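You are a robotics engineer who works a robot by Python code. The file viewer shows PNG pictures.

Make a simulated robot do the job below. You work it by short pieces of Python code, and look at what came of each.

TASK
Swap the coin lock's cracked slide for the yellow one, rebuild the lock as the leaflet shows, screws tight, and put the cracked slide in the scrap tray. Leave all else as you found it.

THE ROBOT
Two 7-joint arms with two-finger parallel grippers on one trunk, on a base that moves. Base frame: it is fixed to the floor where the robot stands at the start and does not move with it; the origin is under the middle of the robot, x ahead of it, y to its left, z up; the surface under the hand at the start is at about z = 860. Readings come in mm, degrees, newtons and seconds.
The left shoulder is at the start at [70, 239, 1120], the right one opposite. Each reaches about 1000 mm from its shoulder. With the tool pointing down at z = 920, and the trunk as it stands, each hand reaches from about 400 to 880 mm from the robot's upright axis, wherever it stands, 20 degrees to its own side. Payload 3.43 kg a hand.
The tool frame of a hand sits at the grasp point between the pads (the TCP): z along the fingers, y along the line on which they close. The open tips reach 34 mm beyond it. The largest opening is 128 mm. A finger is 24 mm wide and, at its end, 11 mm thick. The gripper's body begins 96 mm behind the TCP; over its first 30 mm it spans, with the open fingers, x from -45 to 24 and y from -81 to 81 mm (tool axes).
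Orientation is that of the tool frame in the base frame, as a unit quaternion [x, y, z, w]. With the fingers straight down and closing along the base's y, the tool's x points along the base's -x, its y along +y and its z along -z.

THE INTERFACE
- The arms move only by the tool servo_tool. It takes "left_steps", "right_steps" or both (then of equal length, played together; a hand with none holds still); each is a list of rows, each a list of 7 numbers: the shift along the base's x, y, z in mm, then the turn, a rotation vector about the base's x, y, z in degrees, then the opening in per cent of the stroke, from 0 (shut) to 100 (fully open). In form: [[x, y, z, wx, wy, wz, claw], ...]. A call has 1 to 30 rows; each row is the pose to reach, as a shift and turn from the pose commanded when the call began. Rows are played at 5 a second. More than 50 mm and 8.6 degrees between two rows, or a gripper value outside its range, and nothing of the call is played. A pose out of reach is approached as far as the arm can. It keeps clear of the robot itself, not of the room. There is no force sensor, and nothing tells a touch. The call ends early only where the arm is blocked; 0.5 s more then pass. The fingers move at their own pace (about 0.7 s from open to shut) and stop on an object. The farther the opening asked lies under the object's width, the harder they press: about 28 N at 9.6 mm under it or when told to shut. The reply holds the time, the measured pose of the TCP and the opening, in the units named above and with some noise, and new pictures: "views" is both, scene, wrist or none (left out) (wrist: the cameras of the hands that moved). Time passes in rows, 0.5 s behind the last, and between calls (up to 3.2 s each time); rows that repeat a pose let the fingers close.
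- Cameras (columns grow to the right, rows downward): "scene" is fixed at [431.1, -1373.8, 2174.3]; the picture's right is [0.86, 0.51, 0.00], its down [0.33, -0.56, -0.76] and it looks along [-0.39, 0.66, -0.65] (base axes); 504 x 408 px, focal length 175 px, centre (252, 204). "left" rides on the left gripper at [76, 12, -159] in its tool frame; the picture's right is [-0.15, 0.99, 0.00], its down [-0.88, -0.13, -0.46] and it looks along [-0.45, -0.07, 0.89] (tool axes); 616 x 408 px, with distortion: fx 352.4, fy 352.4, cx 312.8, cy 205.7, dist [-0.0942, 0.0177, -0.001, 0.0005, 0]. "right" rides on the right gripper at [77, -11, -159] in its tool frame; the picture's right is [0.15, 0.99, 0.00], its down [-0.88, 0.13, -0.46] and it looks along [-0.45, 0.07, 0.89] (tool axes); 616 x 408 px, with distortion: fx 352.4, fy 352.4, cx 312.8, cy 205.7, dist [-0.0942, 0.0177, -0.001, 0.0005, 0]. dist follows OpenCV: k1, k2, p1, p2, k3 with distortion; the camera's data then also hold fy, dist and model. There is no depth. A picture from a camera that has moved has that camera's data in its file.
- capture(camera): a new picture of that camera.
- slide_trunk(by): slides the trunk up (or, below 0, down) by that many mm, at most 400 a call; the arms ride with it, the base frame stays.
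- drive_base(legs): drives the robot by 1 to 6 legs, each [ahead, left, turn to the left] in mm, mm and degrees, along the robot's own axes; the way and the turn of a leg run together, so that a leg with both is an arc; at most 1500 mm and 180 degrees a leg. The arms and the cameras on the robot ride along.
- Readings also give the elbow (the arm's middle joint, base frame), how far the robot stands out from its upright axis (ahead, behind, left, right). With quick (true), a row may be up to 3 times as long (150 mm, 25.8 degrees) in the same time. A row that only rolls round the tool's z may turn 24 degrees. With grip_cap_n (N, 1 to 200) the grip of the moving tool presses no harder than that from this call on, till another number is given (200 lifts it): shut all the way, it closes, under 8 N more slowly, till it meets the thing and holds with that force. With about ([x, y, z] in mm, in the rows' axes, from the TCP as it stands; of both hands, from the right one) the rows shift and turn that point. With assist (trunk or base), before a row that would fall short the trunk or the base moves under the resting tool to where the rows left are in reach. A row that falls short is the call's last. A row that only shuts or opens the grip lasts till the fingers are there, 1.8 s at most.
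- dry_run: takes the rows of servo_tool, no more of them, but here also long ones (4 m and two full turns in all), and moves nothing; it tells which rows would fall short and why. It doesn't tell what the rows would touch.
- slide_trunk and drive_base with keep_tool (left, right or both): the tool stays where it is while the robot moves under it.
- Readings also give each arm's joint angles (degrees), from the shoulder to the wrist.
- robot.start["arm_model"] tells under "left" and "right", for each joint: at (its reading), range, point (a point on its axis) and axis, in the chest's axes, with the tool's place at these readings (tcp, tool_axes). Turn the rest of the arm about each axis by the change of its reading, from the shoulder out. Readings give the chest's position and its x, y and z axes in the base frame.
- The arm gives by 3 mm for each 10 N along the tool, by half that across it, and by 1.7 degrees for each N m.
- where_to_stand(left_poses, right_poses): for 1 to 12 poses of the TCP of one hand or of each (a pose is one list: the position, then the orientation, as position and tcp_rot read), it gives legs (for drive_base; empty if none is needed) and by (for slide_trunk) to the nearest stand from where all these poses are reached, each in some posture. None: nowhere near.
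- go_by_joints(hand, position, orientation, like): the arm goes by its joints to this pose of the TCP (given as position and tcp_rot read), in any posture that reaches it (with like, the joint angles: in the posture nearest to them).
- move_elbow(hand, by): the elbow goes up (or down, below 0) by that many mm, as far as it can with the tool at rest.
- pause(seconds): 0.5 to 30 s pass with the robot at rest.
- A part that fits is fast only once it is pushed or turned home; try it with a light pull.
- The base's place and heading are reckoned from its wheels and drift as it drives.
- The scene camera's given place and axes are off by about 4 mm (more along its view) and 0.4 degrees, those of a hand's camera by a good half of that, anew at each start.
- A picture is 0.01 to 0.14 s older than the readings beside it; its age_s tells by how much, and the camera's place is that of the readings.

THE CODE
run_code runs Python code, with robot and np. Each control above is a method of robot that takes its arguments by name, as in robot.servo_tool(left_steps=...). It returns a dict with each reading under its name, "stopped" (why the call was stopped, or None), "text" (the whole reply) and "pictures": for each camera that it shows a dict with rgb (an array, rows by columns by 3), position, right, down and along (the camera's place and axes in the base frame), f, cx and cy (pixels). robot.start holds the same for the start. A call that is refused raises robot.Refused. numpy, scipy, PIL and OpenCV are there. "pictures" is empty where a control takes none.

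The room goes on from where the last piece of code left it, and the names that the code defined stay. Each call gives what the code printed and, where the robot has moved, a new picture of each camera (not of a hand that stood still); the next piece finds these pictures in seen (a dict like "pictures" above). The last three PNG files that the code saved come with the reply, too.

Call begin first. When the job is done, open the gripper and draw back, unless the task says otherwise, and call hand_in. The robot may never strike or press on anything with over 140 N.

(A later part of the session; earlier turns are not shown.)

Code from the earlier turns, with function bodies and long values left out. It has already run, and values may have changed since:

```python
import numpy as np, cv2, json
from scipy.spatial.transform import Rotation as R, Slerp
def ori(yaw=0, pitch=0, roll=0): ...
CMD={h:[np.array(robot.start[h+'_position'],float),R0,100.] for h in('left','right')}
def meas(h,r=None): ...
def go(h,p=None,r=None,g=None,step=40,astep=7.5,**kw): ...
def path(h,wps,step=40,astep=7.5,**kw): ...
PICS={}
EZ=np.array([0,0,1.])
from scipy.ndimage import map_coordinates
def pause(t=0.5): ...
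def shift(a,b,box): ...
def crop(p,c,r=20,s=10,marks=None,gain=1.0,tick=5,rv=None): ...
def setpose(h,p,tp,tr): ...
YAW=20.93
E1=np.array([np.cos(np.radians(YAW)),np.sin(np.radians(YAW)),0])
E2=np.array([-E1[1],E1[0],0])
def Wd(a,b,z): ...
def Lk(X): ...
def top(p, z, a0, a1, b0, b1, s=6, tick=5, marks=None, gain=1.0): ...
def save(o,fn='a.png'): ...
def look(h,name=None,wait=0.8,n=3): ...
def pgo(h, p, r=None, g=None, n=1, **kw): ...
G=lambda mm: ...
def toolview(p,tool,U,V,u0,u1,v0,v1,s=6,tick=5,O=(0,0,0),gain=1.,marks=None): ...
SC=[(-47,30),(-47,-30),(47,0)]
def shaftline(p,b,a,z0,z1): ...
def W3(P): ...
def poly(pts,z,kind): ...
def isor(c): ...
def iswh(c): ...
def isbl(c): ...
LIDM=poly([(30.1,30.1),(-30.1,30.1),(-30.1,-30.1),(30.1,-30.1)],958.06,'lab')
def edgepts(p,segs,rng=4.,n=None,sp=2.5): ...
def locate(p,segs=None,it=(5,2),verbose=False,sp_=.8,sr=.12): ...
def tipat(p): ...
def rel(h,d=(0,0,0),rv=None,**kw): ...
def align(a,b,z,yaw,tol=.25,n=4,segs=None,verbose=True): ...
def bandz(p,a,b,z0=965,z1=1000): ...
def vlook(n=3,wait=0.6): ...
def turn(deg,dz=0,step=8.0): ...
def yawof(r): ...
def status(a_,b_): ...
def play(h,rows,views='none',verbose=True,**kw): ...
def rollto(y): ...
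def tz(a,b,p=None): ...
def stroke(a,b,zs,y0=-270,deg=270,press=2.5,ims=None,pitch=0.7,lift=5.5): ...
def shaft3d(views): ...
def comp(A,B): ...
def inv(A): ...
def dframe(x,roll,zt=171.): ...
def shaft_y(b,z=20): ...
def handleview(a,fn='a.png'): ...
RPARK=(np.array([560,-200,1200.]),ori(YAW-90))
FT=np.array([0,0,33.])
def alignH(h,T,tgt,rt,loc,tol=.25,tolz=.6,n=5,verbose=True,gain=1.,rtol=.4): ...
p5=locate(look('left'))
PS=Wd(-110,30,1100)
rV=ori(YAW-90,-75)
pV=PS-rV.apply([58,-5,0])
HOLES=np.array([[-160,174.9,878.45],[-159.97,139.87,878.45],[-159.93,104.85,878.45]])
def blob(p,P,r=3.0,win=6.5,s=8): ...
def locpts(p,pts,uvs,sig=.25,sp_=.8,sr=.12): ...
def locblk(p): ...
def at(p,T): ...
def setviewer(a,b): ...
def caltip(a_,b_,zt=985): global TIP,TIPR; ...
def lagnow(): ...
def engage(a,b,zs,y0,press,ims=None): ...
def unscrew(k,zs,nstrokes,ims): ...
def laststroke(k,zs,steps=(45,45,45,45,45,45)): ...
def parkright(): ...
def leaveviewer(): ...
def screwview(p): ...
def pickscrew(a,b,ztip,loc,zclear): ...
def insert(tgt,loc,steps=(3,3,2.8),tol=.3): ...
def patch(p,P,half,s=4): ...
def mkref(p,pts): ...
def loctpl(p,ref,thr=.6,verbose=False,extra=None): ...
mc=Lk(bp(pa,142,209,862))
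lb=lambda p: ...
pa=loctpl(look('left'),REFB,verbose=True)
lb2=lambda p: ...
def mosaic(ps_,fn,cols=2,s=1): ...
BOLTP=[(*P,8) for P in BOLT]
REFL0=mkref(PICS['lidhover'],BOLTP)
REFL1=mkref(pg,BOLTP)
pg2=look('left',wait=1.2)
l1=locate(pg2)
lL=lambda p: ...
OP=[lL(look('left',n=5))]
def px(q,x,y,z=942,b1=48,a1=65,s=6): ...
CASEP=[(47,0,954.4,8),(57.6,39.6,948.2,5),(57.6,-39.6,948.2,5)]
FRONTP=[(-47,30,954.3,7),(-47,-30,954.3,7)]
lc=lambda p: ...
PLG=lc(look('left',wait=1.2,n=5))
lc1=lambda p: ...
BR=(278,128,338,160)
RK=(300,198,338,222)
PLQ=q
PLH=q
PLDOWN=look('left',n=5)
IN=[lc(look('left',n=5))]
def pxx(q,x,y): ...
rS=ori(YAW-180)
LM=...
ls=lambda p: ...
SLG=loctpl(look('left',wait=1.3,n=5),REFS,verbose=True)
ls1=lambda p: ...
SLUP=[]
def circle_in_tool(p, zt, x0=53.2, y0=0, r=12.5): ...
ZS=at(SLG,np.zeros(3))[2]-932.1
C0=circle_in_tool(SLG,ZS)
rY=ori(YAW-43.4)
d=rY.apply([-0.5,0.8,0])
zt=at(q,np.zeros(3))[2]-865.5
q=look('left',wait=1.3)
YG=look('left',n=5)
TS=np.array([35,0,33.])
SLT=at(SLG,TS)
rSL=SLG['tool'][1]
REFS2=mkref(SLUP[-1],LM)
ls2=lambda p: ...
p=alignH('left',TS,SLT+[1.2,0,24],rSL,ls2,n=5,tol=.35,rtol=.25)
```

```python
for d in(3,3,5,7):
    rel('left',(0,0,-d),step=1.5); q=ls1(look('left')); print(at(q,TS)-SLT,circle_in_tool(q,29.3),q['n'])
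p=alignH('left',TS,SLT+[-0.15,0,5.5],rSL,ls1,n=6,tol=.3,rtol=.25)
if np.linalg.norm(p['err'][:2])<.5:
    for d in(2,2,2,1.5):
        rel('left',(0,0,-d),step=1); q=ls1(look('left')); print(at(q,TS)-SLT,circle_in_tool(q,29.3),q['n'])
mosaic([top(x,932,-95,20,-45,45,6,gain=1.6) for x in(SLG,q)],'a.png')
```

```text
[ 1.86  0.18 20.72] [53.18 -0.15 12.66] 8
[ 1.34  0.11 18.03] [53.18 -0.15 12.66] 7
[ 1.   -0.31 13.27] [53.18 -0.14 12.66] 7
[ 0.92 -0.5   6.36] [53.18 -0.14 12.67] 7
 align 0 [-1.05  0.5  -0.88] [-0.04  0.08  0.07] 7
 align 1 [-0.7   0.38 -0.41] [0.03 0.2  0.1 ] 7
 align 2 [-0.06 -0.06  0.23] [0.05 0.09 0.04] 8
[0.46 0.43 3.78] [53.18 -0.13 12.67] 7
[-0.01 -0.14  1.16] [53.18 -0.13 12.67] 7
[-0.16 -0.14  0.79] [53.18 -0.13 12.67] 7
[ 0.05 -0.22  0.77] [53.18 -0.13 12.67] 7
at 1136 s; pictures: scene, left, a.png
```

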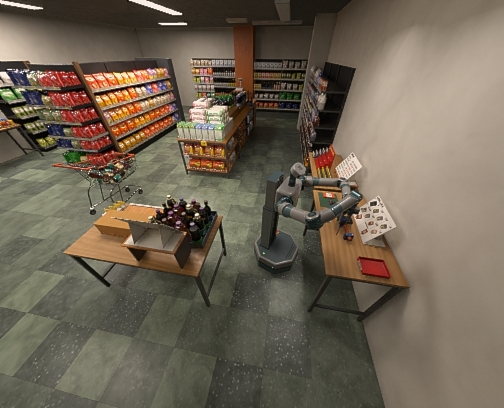

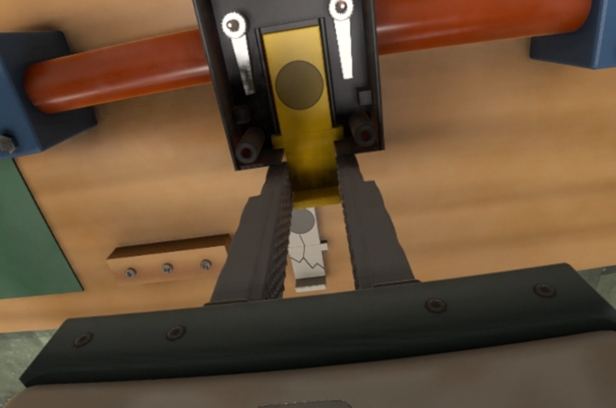

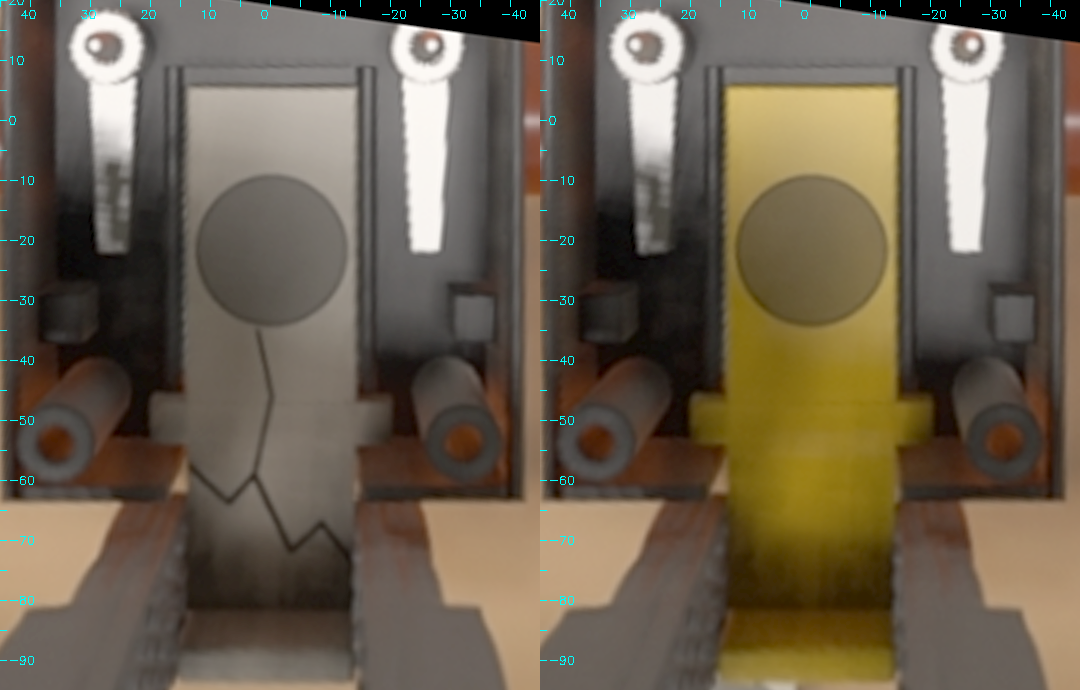

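```python
rel('left',(0,0,1.8)); go('left',g=G(42),verbose=False); q=ls1(look('left')); print(circle_in_tool(q,at(q,np.zeros(3))[2]-932.1),at(q,FT))
rel('left',(0,0,45),step=8); go('left',Wd(-10,0,1003),rS,100,verbose=False)
IN2=[loctpl(look('left',n=5),mkref(IN[0],LM+CASEP))]
path('left',[(Wd(0,0,1020),ori(YAW-90),None),(Wd(10,0,1003),ori(YAW),None)],verbose=False); IN2.append(loctpl(look('left',n=5),mkref(IN[2],LM+CASEP)))
mosaic([top(q,932,-95,25,-42,42,4.5,gain=1.7) for q in (IN[0],IN2[0],IN[2],IN2[1])],'a.png',4)
def circ(q): 
    c=circle_in_tool(dict(q,tool=(Wd(-74.8,0,932.1),R.from_matrix(np.c_[E1,-E2,-EZ]))),0); return c
for q in(IN[0],IN2[0],IN[2],IN2[1]): print(circ(q))
```

```text
[53.58  1.02 12.69] [-75.09   0.95 927.15]
[52.27 -0.35 12.7 ]
[52.83  0.02 12.7 ]
[52.83  0.12 12.68]
[53.44  0.49 12.68]
at 1148 s; pictures: scene, left, a.png
```

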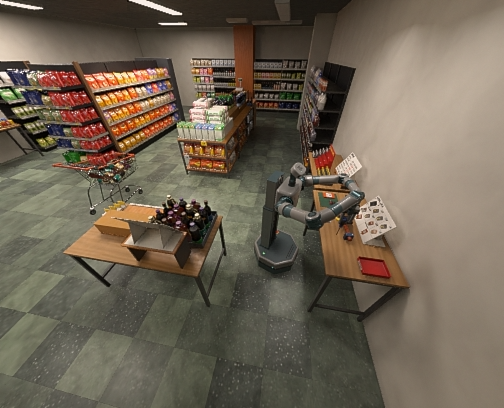

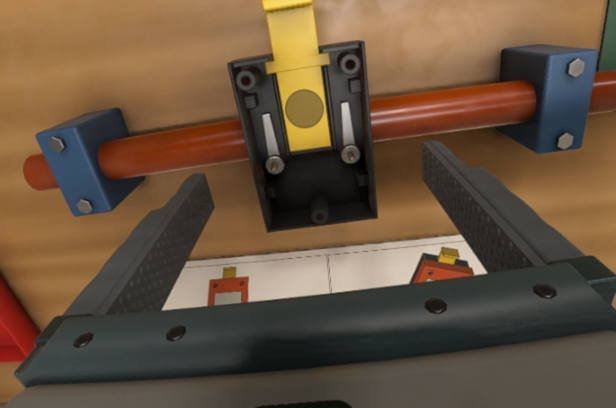

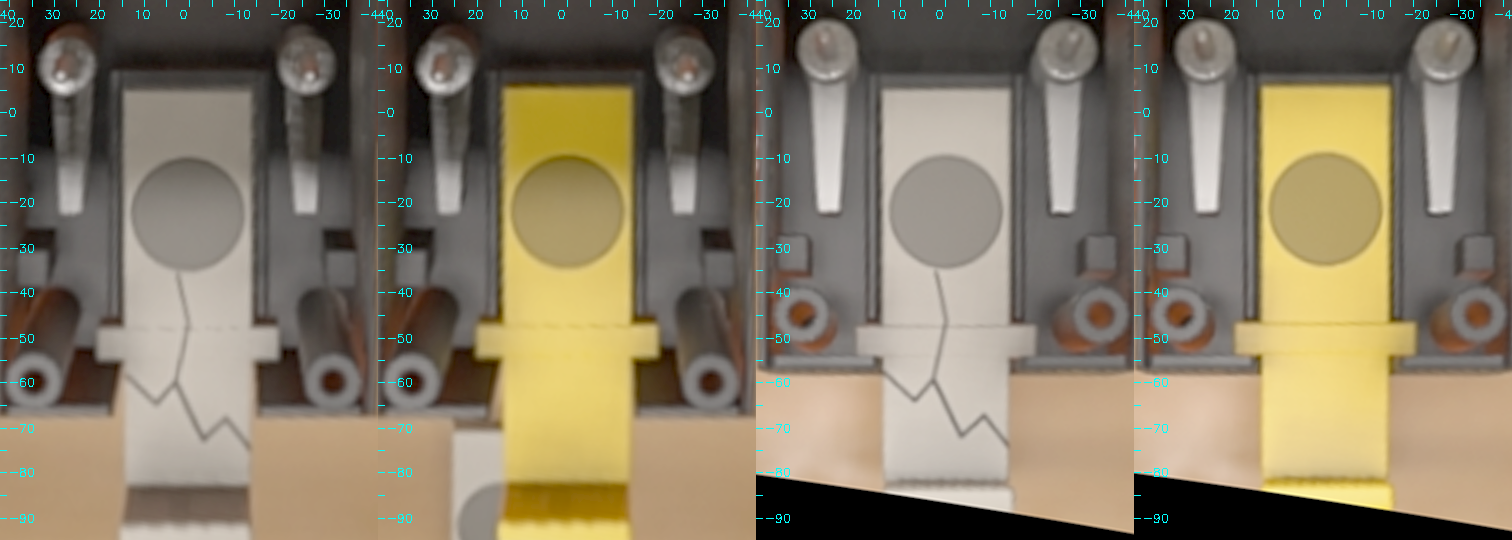

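```python
# plate features, carried from the pose in the lock to the pose on the mat
def carry(P,src,dst):
    T=src['tool'][1].inv().apply(Wd(*P[:3])-src['tool'][0]); return (*at(dst,T),*P[3:])
PLF=[(12,26,941.1,4),(12,-26,941.1,4),(21,9,951,6),(21,-9,951,6),(-20,0,951,8),(35.8,35,941.1,5),(35.8,-35,941.1,5)]
REFP=mkref(PLDOWN,[carry(P,PLG,PLDOWN) for P in PLF]); lp=lambda p:loctpl(p,REFP)
PLT=at(PLDOWN,FT); rPL=PLDOWN['tool'][1]; print(PLT)
path('left',[(Wd(0,20,1030),ori(YAW-90),None),(Wd(-50,300,1030),rS,G(26)),(Wd(PLT[0],PLT[1],PLT[2]+33+20),rS,None)],verbose=False)
p=alignH('left',FT,PLT+[0,0,13],rPL,lp,n=5,tol=.3,rtol=.25)
q=loctpl(look('left'),REFP,verbose=True)
mosaic([top(x,PLT[2]+6.4,-90,-5,285,375,7,gain=1.6) for x in(PLDOWN,q)],'a.png')
```

```text
[-48.51 330.81 868.93]
 align 0 [-1.59 -1.41 -7.35] [ 0.54 -0.07 -0.03] 6
 align 1 [0.3  0.36 0.17] [-0.2   0.03  0.02] 7
 align 2 [0.06 0.02 0.24] [-0.19  0.02 -0.02] 7
[ 0.39 -0.48  0.71  0.03 -0.04 -0.02] [(0.76, [-0.09, -0.16]), (0.99, [0.04, 0.07]), (0.7, [0.14, 0.06]), (0.78, [0.04, 0.07]), (0.86, [-0.13, 0.06]), (0.69, [-0.01, -0.1]), (0.99, [0.0, 0.05])]
at 1160 s; pictures: scene, left, a.png
```

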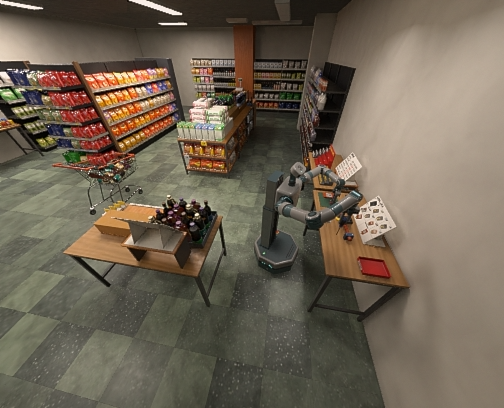

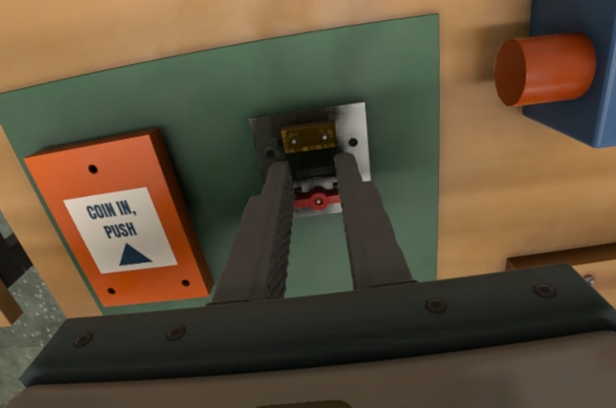

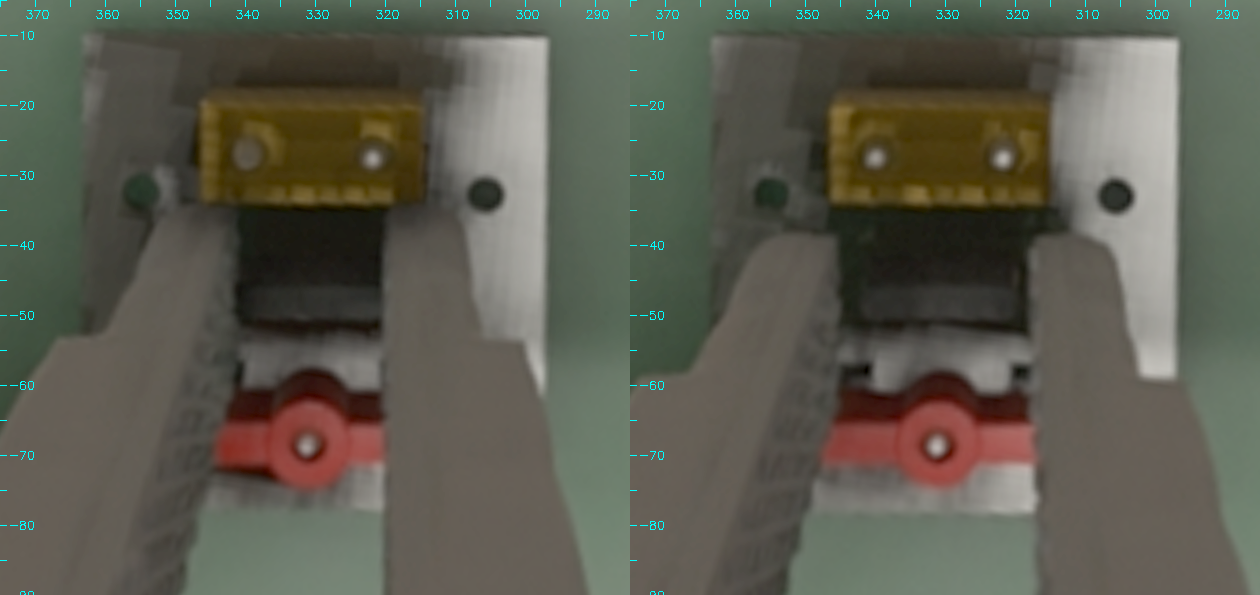

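```python
rel('left',(0,0,-7),step=3); q=lp(look('left')); e=PLT-at(q,FT); print(e)
rel('left',(e[0]*.8,e[1]*.8,e[2]),step=2); q=lp(look('left')); e=PLT-at(q,FT); print(e)
assert np.abs(e).max()<1.0
go('left',g=0,grip_cap_n=200,verbose=False); q=lp(look('left',wait=1.2)); print(meas('left')[2],PLT-at(q,FT))
rel('left',(0,0,10),step=1.5); PL2=look('left',n=5); print(meas('left')[2])
def holes_in_tool(p):
    q=dict(p); tp,tr=PLG['tool']; q=setpose('left',p,tp,tr)
    return [blob(q,np.array([12,s*26,941.1]),2.5)[0][:2] for s in(1,-1)],q
for x in(PLDOWN,PL2): print(holes_in_tool(x)[0])
print(shift(PLDOWN,PL2,BR),shift(PLDOWN,PL2,RK))
mosaic([top(holes_in_tool(x)[1],941.1,-40,40,-40,40,6,gain=1.6,marks=[(12,26),(12,-26)]) for x in(PLG,PLH,PL2)],'a.png',3)
```

```text
[ 0.46 -0.52 -6.01]
[-0.33 -0.21  0.38]
21.1 [-0.34 -0.01  0.42]
21.1
[array([12.08, 26.36]), array([ 12.08, -25.71])]
[array([12.01, 25.96]), array([ 11.61, -25.78])]
[-0.   0.9] [-0.08  0.87]
at 1168 s; pictures: scene, left, a.png
```

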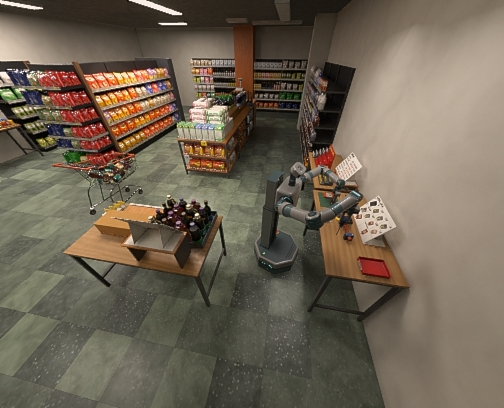

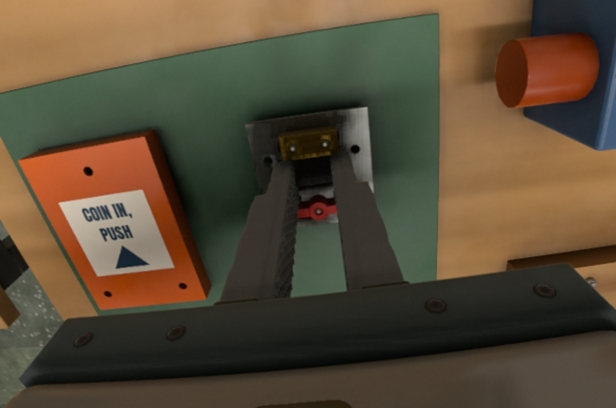

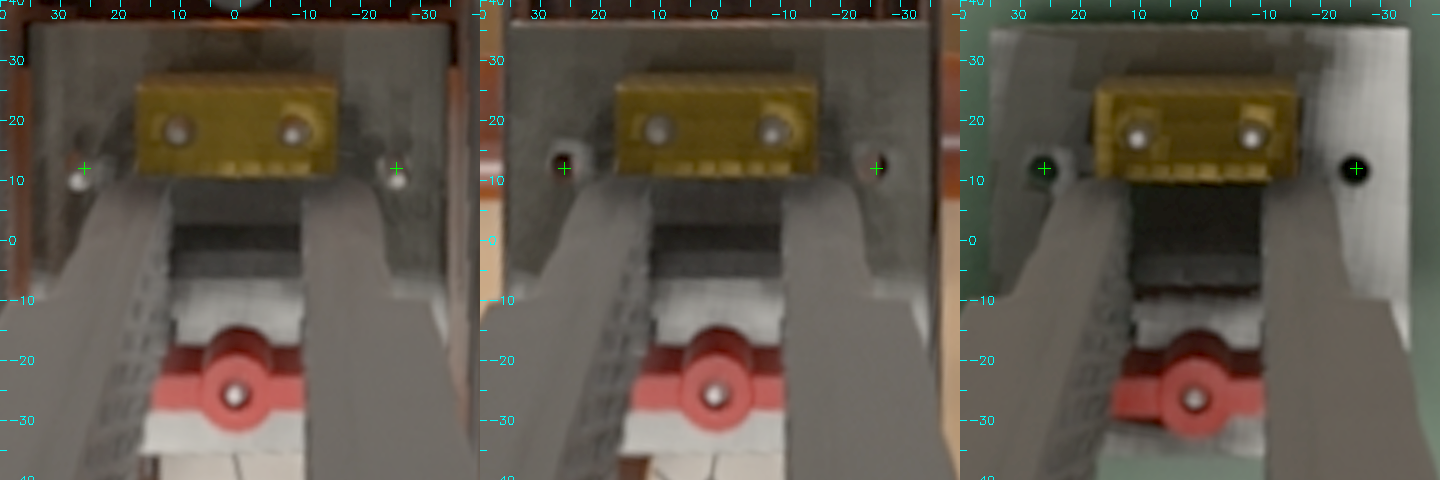

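```python
TP=np.array([12,0,33.]); PT=at(PLG,TP)+[0.3,-0.1,0]; rPG=PLG['tool'][1]
path('left',[(Wd(-50,330,1030),rS,None),(Wd(-10,40,1035),rS,None),(Wd(0,0,1020),rS,None),(Wd(0,0,1002),rS,None)],step=12,verbose=False)
REFC3=mkref(PLH,BOLTP+CASEP); lc3=lambda p:loctpl(p,REFC3)
p=alignH('left',TP,PT+[0,0,22],rPG,lc3,n=3,tol=.5,rtol=.25); print(shift(PL2,p,BR),shift(PL2,p,RK))
rel('left',(0,0,-13),step=2)
p=alignH('left',TP,PT+[0,0,8.5],rPG,lc1,n=6,tol=.3,rtol=.25)
mosaic([crop(x,(310,160),75,4,gain=1.5,rv=75,tick=10) for x in(PLQ,p)],'a.png')
```

```text
align 0 [-1.82 -1.09 -1.8 ] [0.21 0.02 0.47] 7
 align 1 [-0.06  0.38  0.68] [-0.22 -0.4  -0.03] 7
 align 2 [ 0.21  0.06 -0.32] [-0.03  0.24 -0.03] 7
[ 0.3  -0.17] [-0.44  0.13]
 align 0 [-0.23 -0.3  -1.45] [-0.02  0.22 -0.02] 7
 align 1 [-0.26  0.45 -0.08] [-0.04  0.27 -0.01] 7
 align 2 [0.9  0.38 0.39] [-0.01  0.21 -0.04] 7
 align 3 [-0.    0.   -0.28] [-0.04  0.23 -0.02] 7
at 1188 s; pictures: scene, left, a.png
```

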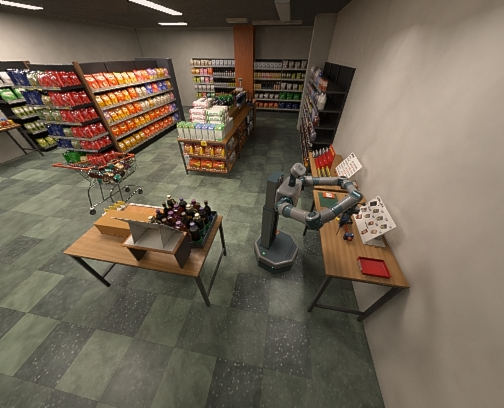

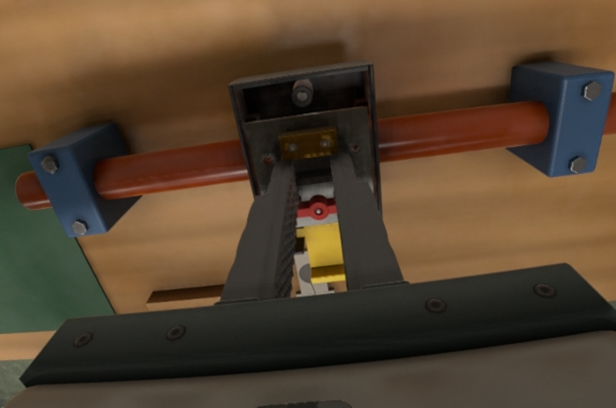

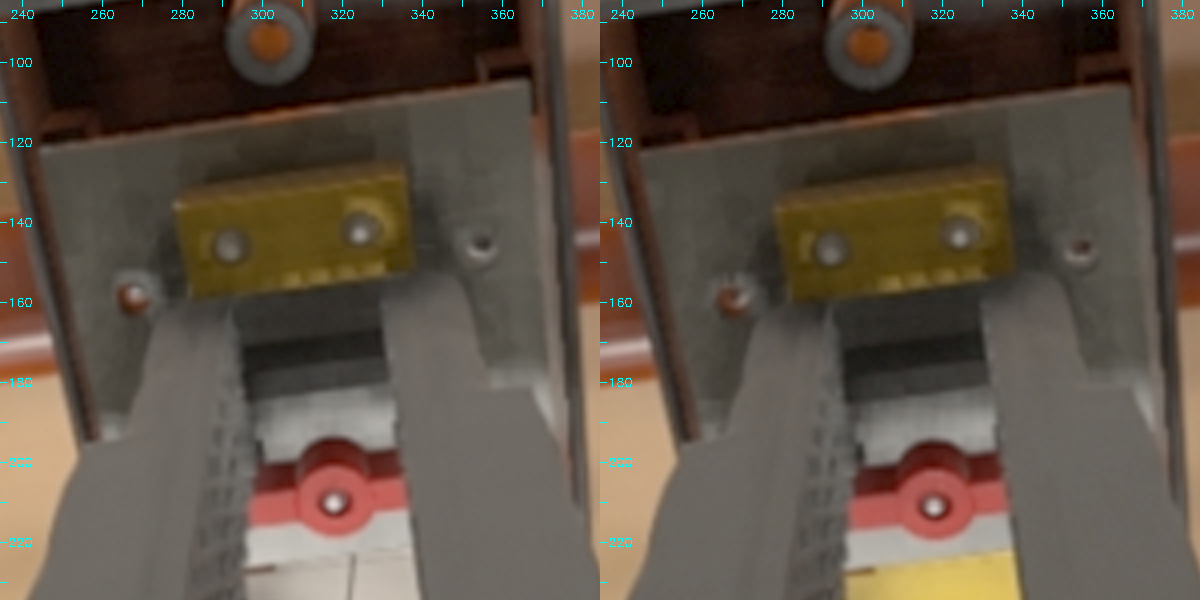

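```python
p0=p; z0=at(p,TP)[2]-PT[2]; tot=0
for d in(2,2,2,2,1.5,1.5):
    rel('left',(0,0,-d),step=1); tot+=d; q=lc1(look('left')); e=at(q,TP)-PT; print(e,'expected',round(z0-tot,1),shift(p0,q,BR),shift(p0,q,RK))
    if e[2]-(z0-tot)>1.8: break
mosaic([crop(x,(310,160),75,4,gain=1.5,rv=75,tick=10) for x in(PLG,q)],'a.png')
```

```text
[0.45 0.4  6.35] expected 6.8 [-0.03  0.01] [-0.07  0.06]
[ 0.39 -0.05  4.47] expected 4.8 [-0.01  0.04] [-0.09  0.06]
[0.25 0.17 3.04] expected 2.8 [-0.02  0.06] [-0.09  0.01]
[ 0.15 -0.    1.19] expected 0.8 [-0.01  0.02] [-0.08  0.04]
[-0.09 -0.21 -0.22] expected -0.7 [-0.05  0.07] [-0.04  0.02]
[-0.12 -0.25 -0.35] expected -2.2 [-0.11  0.05] [-0.04  0.07]
at 1197 s; pictures: scene, left, a.png
```

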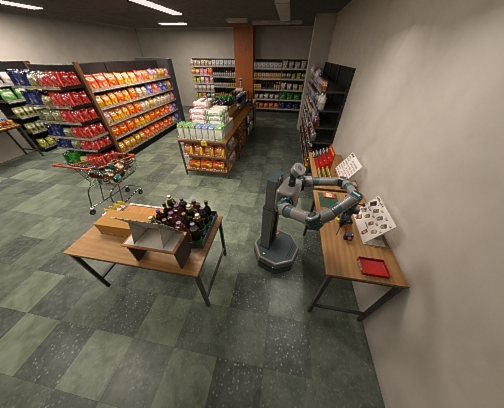

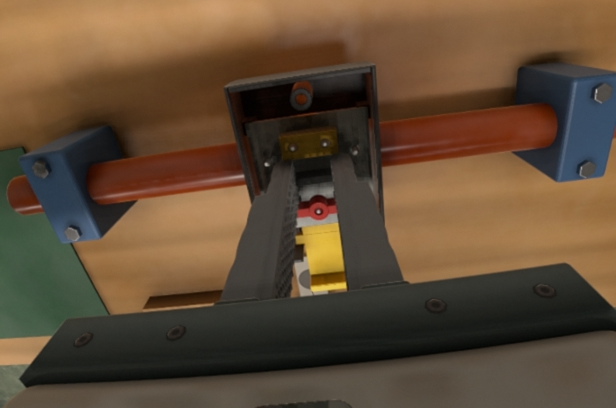

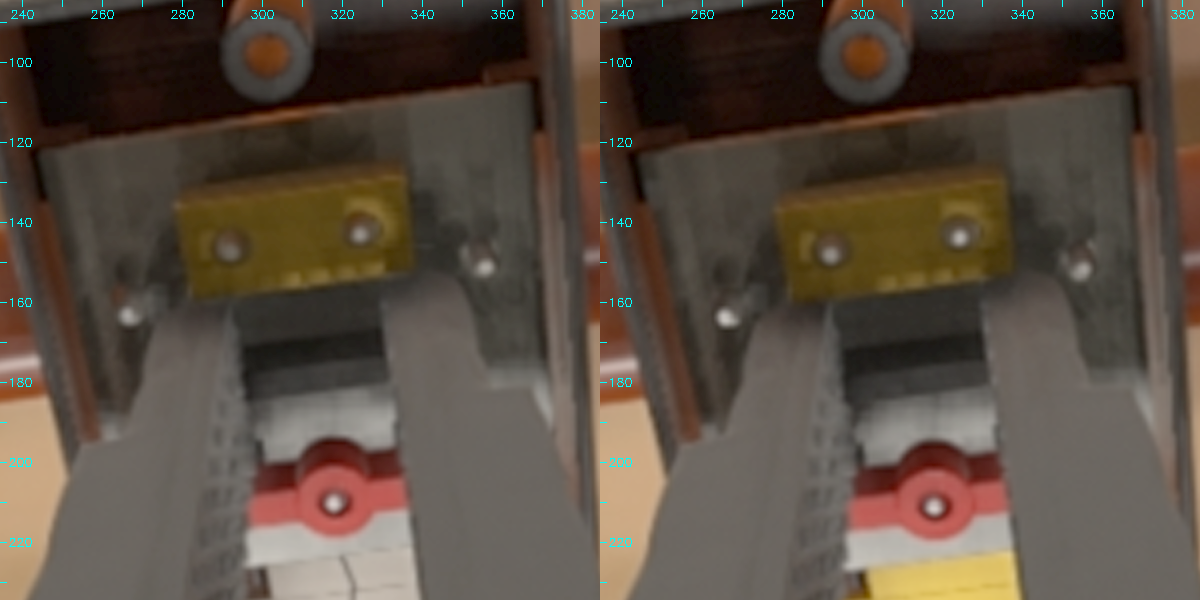

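```python
rel('left',(0,0,1.4)); go('left',g=G(25.5),verbose=False); pause(.6)
rel('left',(0,0,16),step=2); rel('left',(0,0,12),step=6)
go('left',Wd(-10,0,1003),rS,100,verbose=False); NP4=loctpl(look('left',n=5),mkref(OP[4],BOLTP+CASEP+FRONTP))
go('left',Wd(-45,0,1005),ori(YAW-180,-22),verbose=False); NP5=loctpl(look('left',n=5),mkref(OP[5],BOLTP+CASEP+FRONTP))
path('left',[(Wd(0,0,1020),ori(YAW-90),None),(Wd(10,0,1003),ori(YAW),None)],verbose=False); NP0=loctpl(look('left',n=5),mkref(OP[0],BOLTP+CASEP+FRONTP))
mosaic([top(q,945,-62,60,-42,42,5,gain=1.5) for q in (OP[4],OP[5],OP[0],NP4,NP5,NP0)],'a.png',3)
```

```text
at 1213 s; pictures: scene, left, a.png
```

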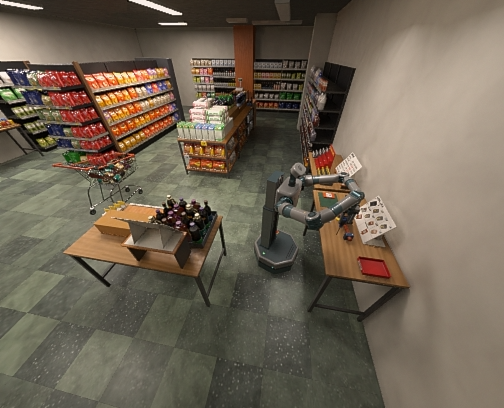

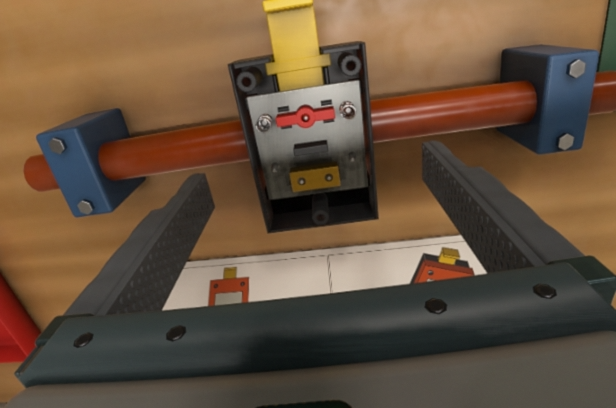

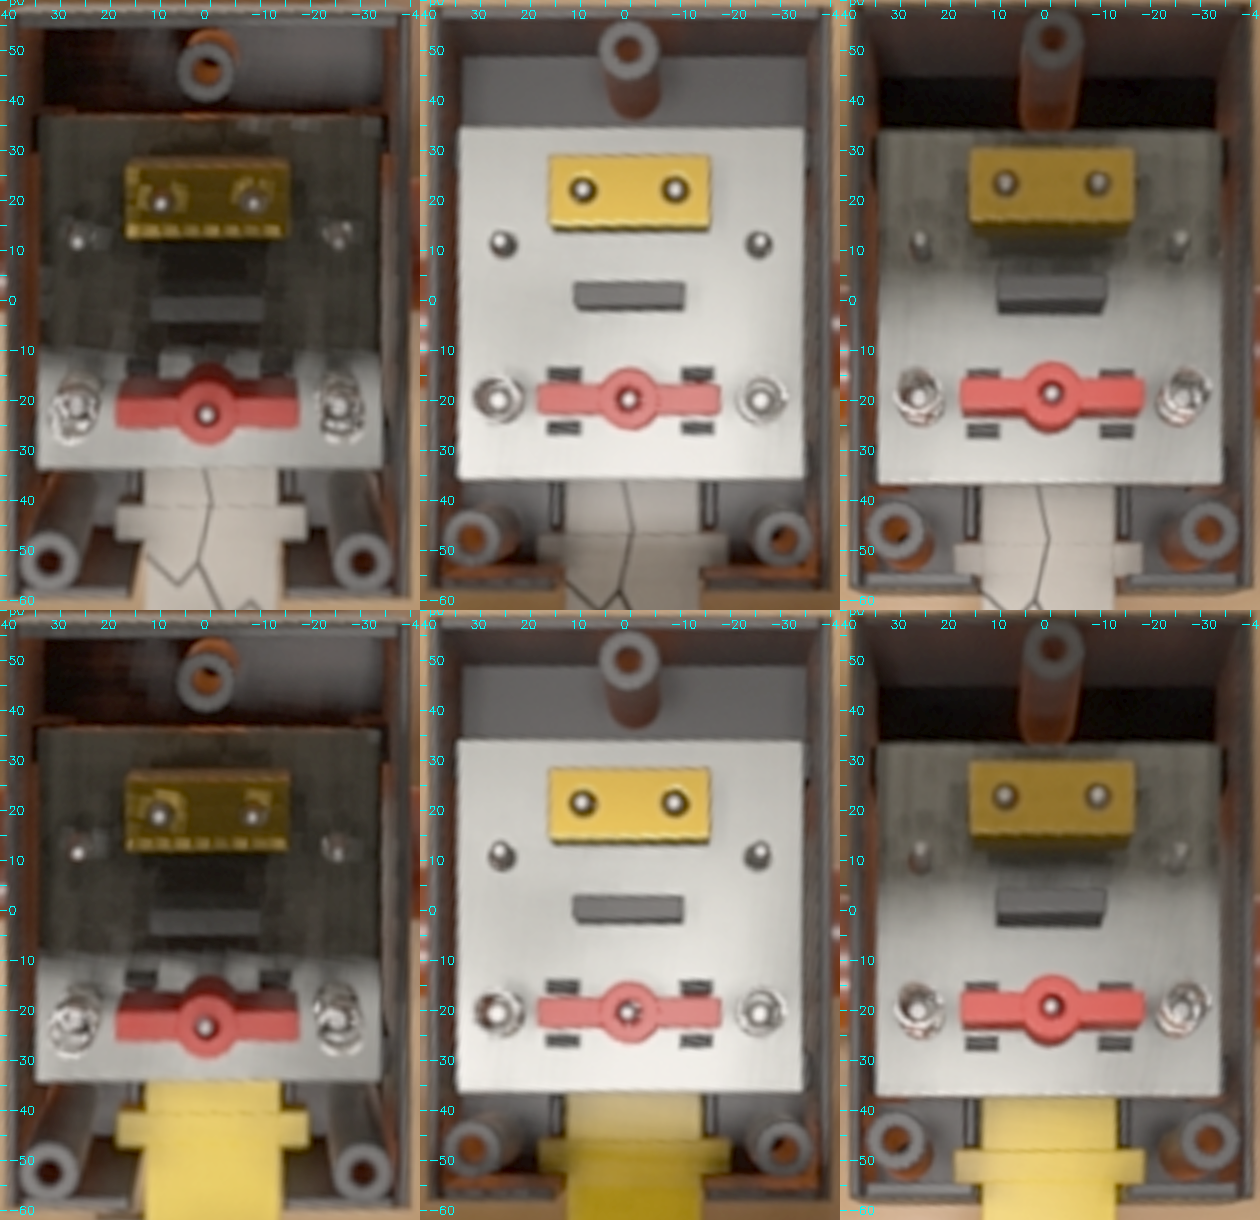

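```python
rS=ori(YAW)
off=np.array([-70.5,464.35,864.3])-at(l1,FT)
LIDM2=[(tuple(np.array(A)+off),tuple(np.array(B)+off),k) for A,B,k in LIDM]
ll=lambda p:locate(p,LIDM2)
path('left',[(Wd(0,0,1040),rS,G(104)),(Wd(-70,300,1030),rS,None),(Wd(-70.5,464.4,960),rS,None),(Wd(-70.5,464.4,33+890),rS,None)],step=30,verbose=False)
p=alignH('left',FT,(-70.5,464.35,888),l1['tool'][1],ll,n=3,tol=.5)
rel('left',(0,0,864.3-at(p,FT)[2]),step=6); q=ll(look('left')); print(at(q,FT))
go('left',g=0,grip_cap_n=20,verbose=False); pause(1); print(meas('left')[2])
rel('left',(0,0,15),step=3); LD2=look('left',n=5); print(meas('left')[2],shift(pg2,LD2,(265,125,365,225)))
def lid_in_tool(p):
    # pose of the tool relative to the lid, expressed as if the lid sat at its home
    q=setpose('left',p,*l1['tool']); return locate(q,sp_=3,sr=.3)
for x in(pg2,LD2):
    q=lid_in_tool(x); print(at(q,FT),np.degrees((q['tool'][1]*rS.inv()).as_rotvec()),q['n'])
```

```text
align 0 [-1.71 -0.59 -0.32] [-0.1   0.27  0.11] 96
 align 1 [ 0.24  0.58 -0.03] [-0.08  0.27  0.14] 96
 align 2 [ 0.74  0.08 -0.45] [-0.08  0.3   0.1 ] 96
 align 3 [ 0.4  -0.46  0.16] [-0.09  0.27  0.12] 96
[-71.17 464.86 864.25]
86.9
86.9 [0.25 1.54]
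[  0.42   0.08 943.39] [ 0.01  0.29 -0.16] 96
[ -0.66   0.1  943.64] [ 0.09  0.2  -0.41] 96
at 1229 s; pictures: scene, left
```

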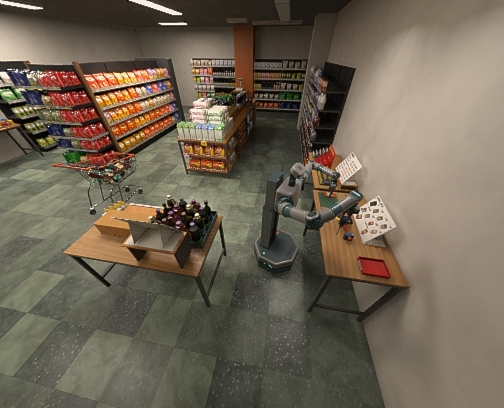

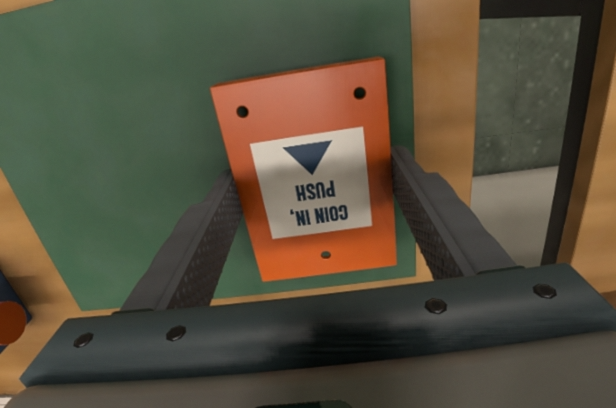

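```python
q=lid_in_tool(LD2); LT=at(q,FT); rLD=q['tool'][1]
path('left',[(Wd(-70,464,1030),rS,None),(Wd(-50,300,1040),rS,None),(Wd(0,0,1040),rS,None),(Wd(0,0,1005),rS,None)],step=25,verbose=False)
lbolt0=lambda p:loctpl(p,REFL0); lbolt1=lambda p:loctpl(p,REFL1)
p=alignH('left',FT,LT+[0,0,22],rLD,lbolt0,n=3,tol=.5,rtol=.2); print(shift(LD2,p,(265,125,365,225)))
rel('left',(0,0,-12),step=3)
p=alignH('left',FT,LT+[0,0,9.5],rLD,lbolt1,n=6,tol=.3,rtol=.2)
```

```text
align 0 [-1.8  -0.98 -5.3 ] [ 0.09  0.45 -0.37] 4
 align 1 [-0.52 -0.28 -0.76] [-0.13 -0.29  0.11] 4
 align 2 [ 0.87 -0.36 -0.37] [-0.13  0.1   0.09] 4
 align 3 [-0.16  0.15  0.83] [-0.08  0.12  0.11] 4
[0.05 0.12]
 align 0 [ 0.24  0.88 -0.26] [-0.04  0.15  0.09] 4
 align 1 [ 0.58 -0.15 -0.15] [-0.12  0.1   0.07] 4
 align 2 [-0.27 -0.7   0.07] [-0.08  0.14  0.09] 4
 align 3 [-0.27  0.08  0.26] [-0.09  0.16  0.09] 4
at 1247 s; pictures: scene, left
```

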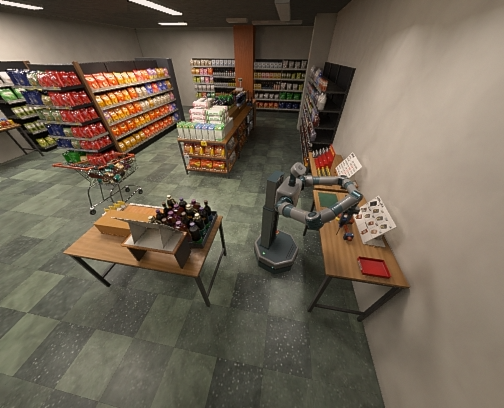

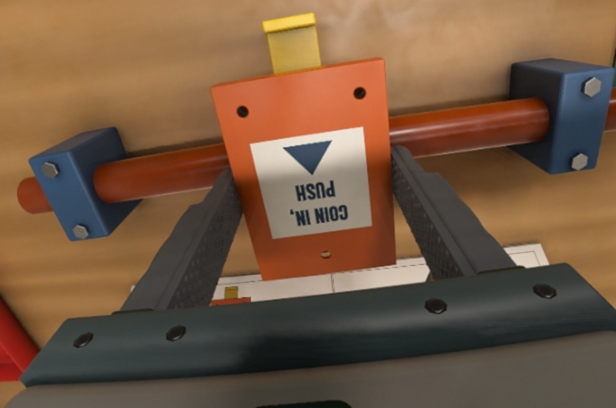

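```python
p0=p; z0=at(p,FT)[2]-LT[2]; tot=0; e=at(p,FT)-LT
for d in(2,2,2,2,1.5,1.5,1):
    c=[-x*.7 if abs(x)>.3 else 0 for x in e[:2]]
    rel('left',(c[0],c[1],-d),step=1); tot+=d; q=lbolt1(look('left')); e=at(q,FT)-LT; print(e,'expected',round(z0-tot,1),shift(p0,q,(265,125,365,225)),np.degrees((q['tool'][1]*rLD.inv()).as_rotvec()))
    if e[2]-(z0-tot)>1.8: break
```

```text
[0.07 0.18 8.03] expected 7.2 [-0.03 -0.  ] [ 0.08 -0.17 -0.09]
[-0.25  0.38  6.11] expected 5.2 [-0.03 -0.  ] [ 0.09 -0.11 -0.07]
[ 0.23 -0.23  3.3 ] expected 3.2 [-0.03  0.  ] [ 0.06 -0.16 -0.1 ]
[ 0.46 -0.89  0.91] expected 1.2 [-0.01 -0.  ] [ 0.07 -0.17 -0.07]
[ 0.22 -0.73  0.79] expected -0.3 [-0.03  0.  ] [ 0.04 -0.21 -0.12]
[-0.31  0.35 -0.27] expected -1.8 [-0.01  0.02] [-0.13 -0.18 -0.08]
[ 0.05  0.21 -0.19] expected -2.8 [-0.02  0.03] [-0.13 -0.2  -0.12]
at 1257 s; pictures: scene, left
```

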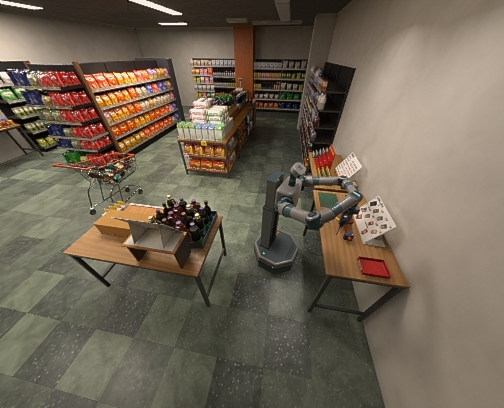

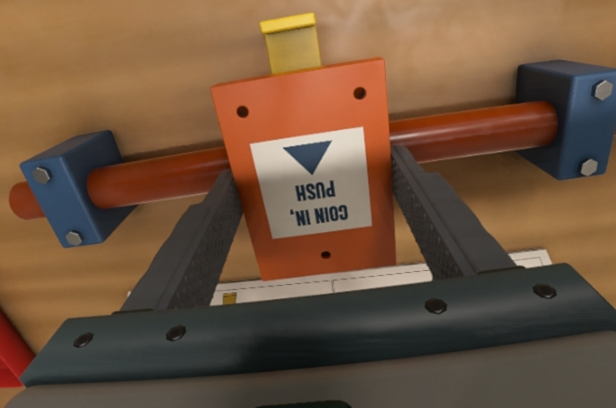

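```python
go('left',g=G(104),verbose=False); pause(.6); rel('left',(0,0,29),step=8)
q=look('left',n=5); A=lbolt0(q); B=locate(dict(A)); 
def lidoffset(A):
    B=locate(A,sp_=3,sr=.3); M=comp(A['tool'],inv(B['tool']))
    return [Lk(M[0]+M[1].apply(Wd(a,b,958)))-[a,b,958] for a,b in SC]
print(lidoffset(A))
mosaic([top(x,958,a-7,a+7,b-7,b+7,20,tick=1,gain=1.7,marks=[(a,b)]) for x in(PICS['lidhover'],A) for a,b in SC],'a.png',3)
```

```text
[array([-0.06,  0.22,  0.07]), array([-0.19,  0.22,  0.1 ]), array([-0.12,  0.03, -0.01])]
at 1260 s; pictures: scene, left, a.png
```

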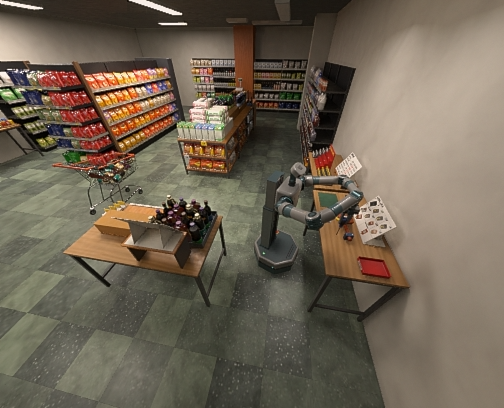

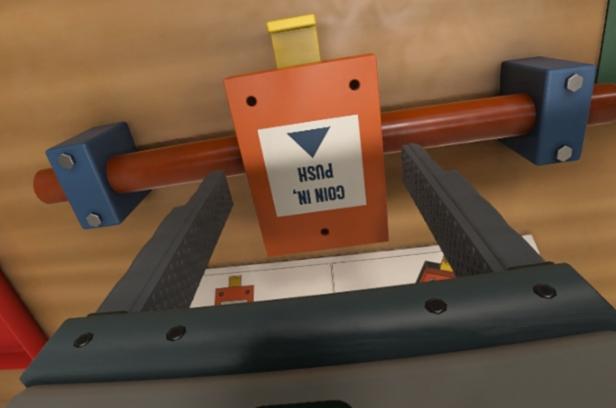

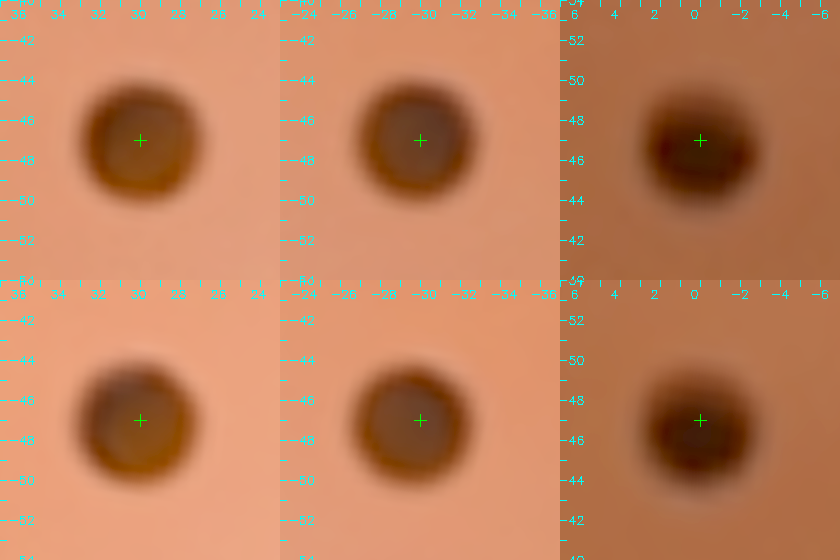

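```python
rS=ori(YAW-180)
BLKP=[(-145,194.5,878.45,6),(-145,85,878.45,5),(*mc,8)]
def fetch(k,others):
    global REFB3
    path('left',[(Wd(-100,100,1030),ori(YAW-120),G(18)),(Wd(*HOLES[k][:2],1000),rS,None),(Wd(*HOLES[k][:2],33+893),rS,None)],step=30,verbose=False)
    p=loctpl(look('left'),mkref(pa,BLKP+[(*HOLES[j][:2],882,7) for j in others if j!=1]),verbose=True)
    REFB3=mkref(p,BLKP+[(*HOLES[j][:2],882,7) for j in others]+[(*HOLES[j],5) for j in range(3) if j!=k and j not in others]+[(-140,21,865.5,14)]); l3=lambda p:loctpl(p,REFB3)
    p=alignH('left',FT,(*HOLES[k][:2],886),rS,l3,tol=.4,n=4,verbose=False); print(p['err'],p['n'])
    rel('left',(p['err'][0]*.5,0,-7.0+p['err'][2]),step=3); q=l3(look('left')); print('tips',at(q,FT)-HOLES[k])
    if at(q,FT)[2]-HOLES[k][2]>0.9:
        rel('left',(0,0,-(at(q,FT)[2]-HOLES[k][2]-0.3))); q=l3(look('left')); print('tips',at(q,FT)-HOLES[k])
    go('left',g=0,grip_cap_n=10,verbose=False); q1=l3(look('left',wait=1.2)); h=at(q1,FT)[2]-HOLES[k][2]; print(meas('left')[2],at(q1,FT)-HOLES[k])
    rel('left',(0,0,13),step=1.5); rel('left',(0,0,20),step=5); q2=look('left',n=5); print(meas('left')[2])
    return h,q,q1,q2
def screwview2(p,h):
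    return np.hstack([toolview(p,p['tool'],(0,1,0),(1,0,0),-7,7,-7,7,22,tick=1,O=(0,0,z),gain=1.6,marks=[(0,0)]) for z in(33+h-3.1,33+h+10.3)])
h,q,q1,q2=fetch(0,[1,2])
save(np.vstack([screwview(p5),screwview2(q2,h)]),'a.png'); mosaic([crop(x,(313,168),18,9,gain=1.6) for x in(q,q1,q2)],'b.png',3)
```

```text
[ 0.64 -2.31  0.17 -0.05 -0.03  0.02] [(0.74, [0.77, 0.71]), (0.85, [-0.26, 0.57]), (0.98, [-0.36, -0.36]), (0.61, [-0.31, -0.93])]
[ 0.07 -0.43  0.13] 6
tips [-0.64 -0.08  2.92]
tips [-0.63 -0.08  2.92]
8.3 [-1.24 -0.38  2.91]
8.2
at 1283 s; pictures: scene, left, a.png, b.png
```

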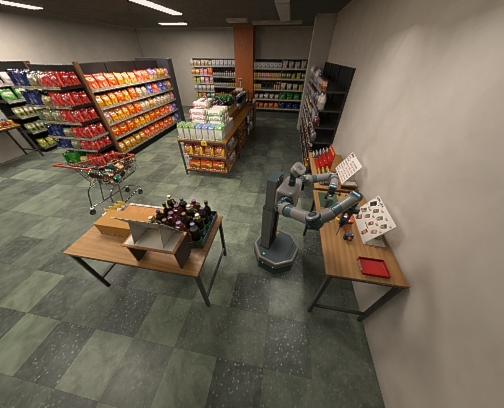

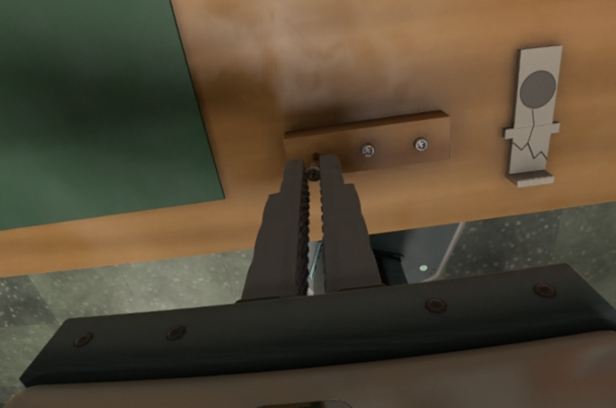

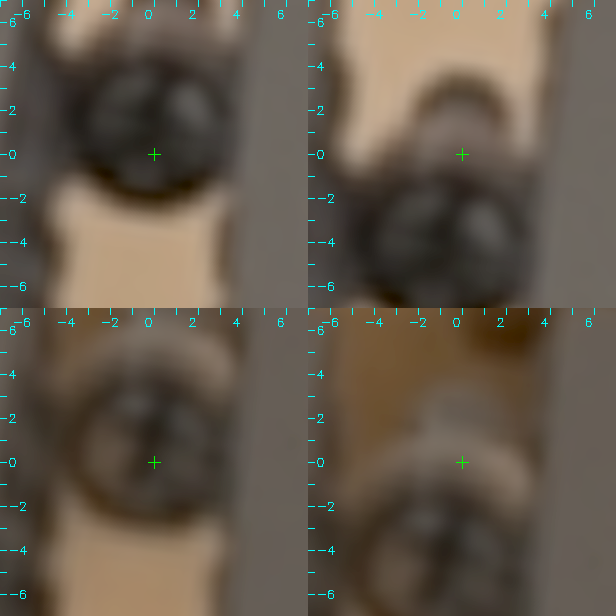

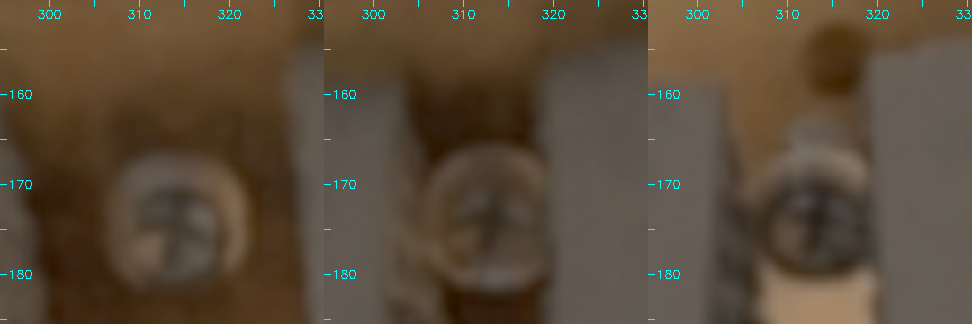

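```python
def sidecheck():
    go('left',CMD['left'][0]+[0,0,60],step=25,verbose=False)
    go('left',PS+[0,0,33],ori(YAW-90),step=30,verbose=False)
    path('right',[(pV-rV.apply([0,0,200]),rV,None),(pV,None,None)],step=30,astep=7,verbose=False)
    a=look('right',wait=1,n=5); b=look('left',wait=0,n=5)
    path('right',[(pV-rV.apply([0,0,200]),rV,None),(*RPARK,None)],step=35,astep=7.5,verbose=False)
    return a,b
sa,sb=sidecheck()
print(sb['tool'][1].inv().apply(sa['position']-sb['tool'][0]))
save(toolview(sa,sb['tool'],(0,1,0),(0,0,-1),-18,18,-52,-22,25,tick=1,gain=1.3))
```

```text
[-152.68  -10.1   -22.85]
at 1296 s; pictures: scene, left, a.png
```

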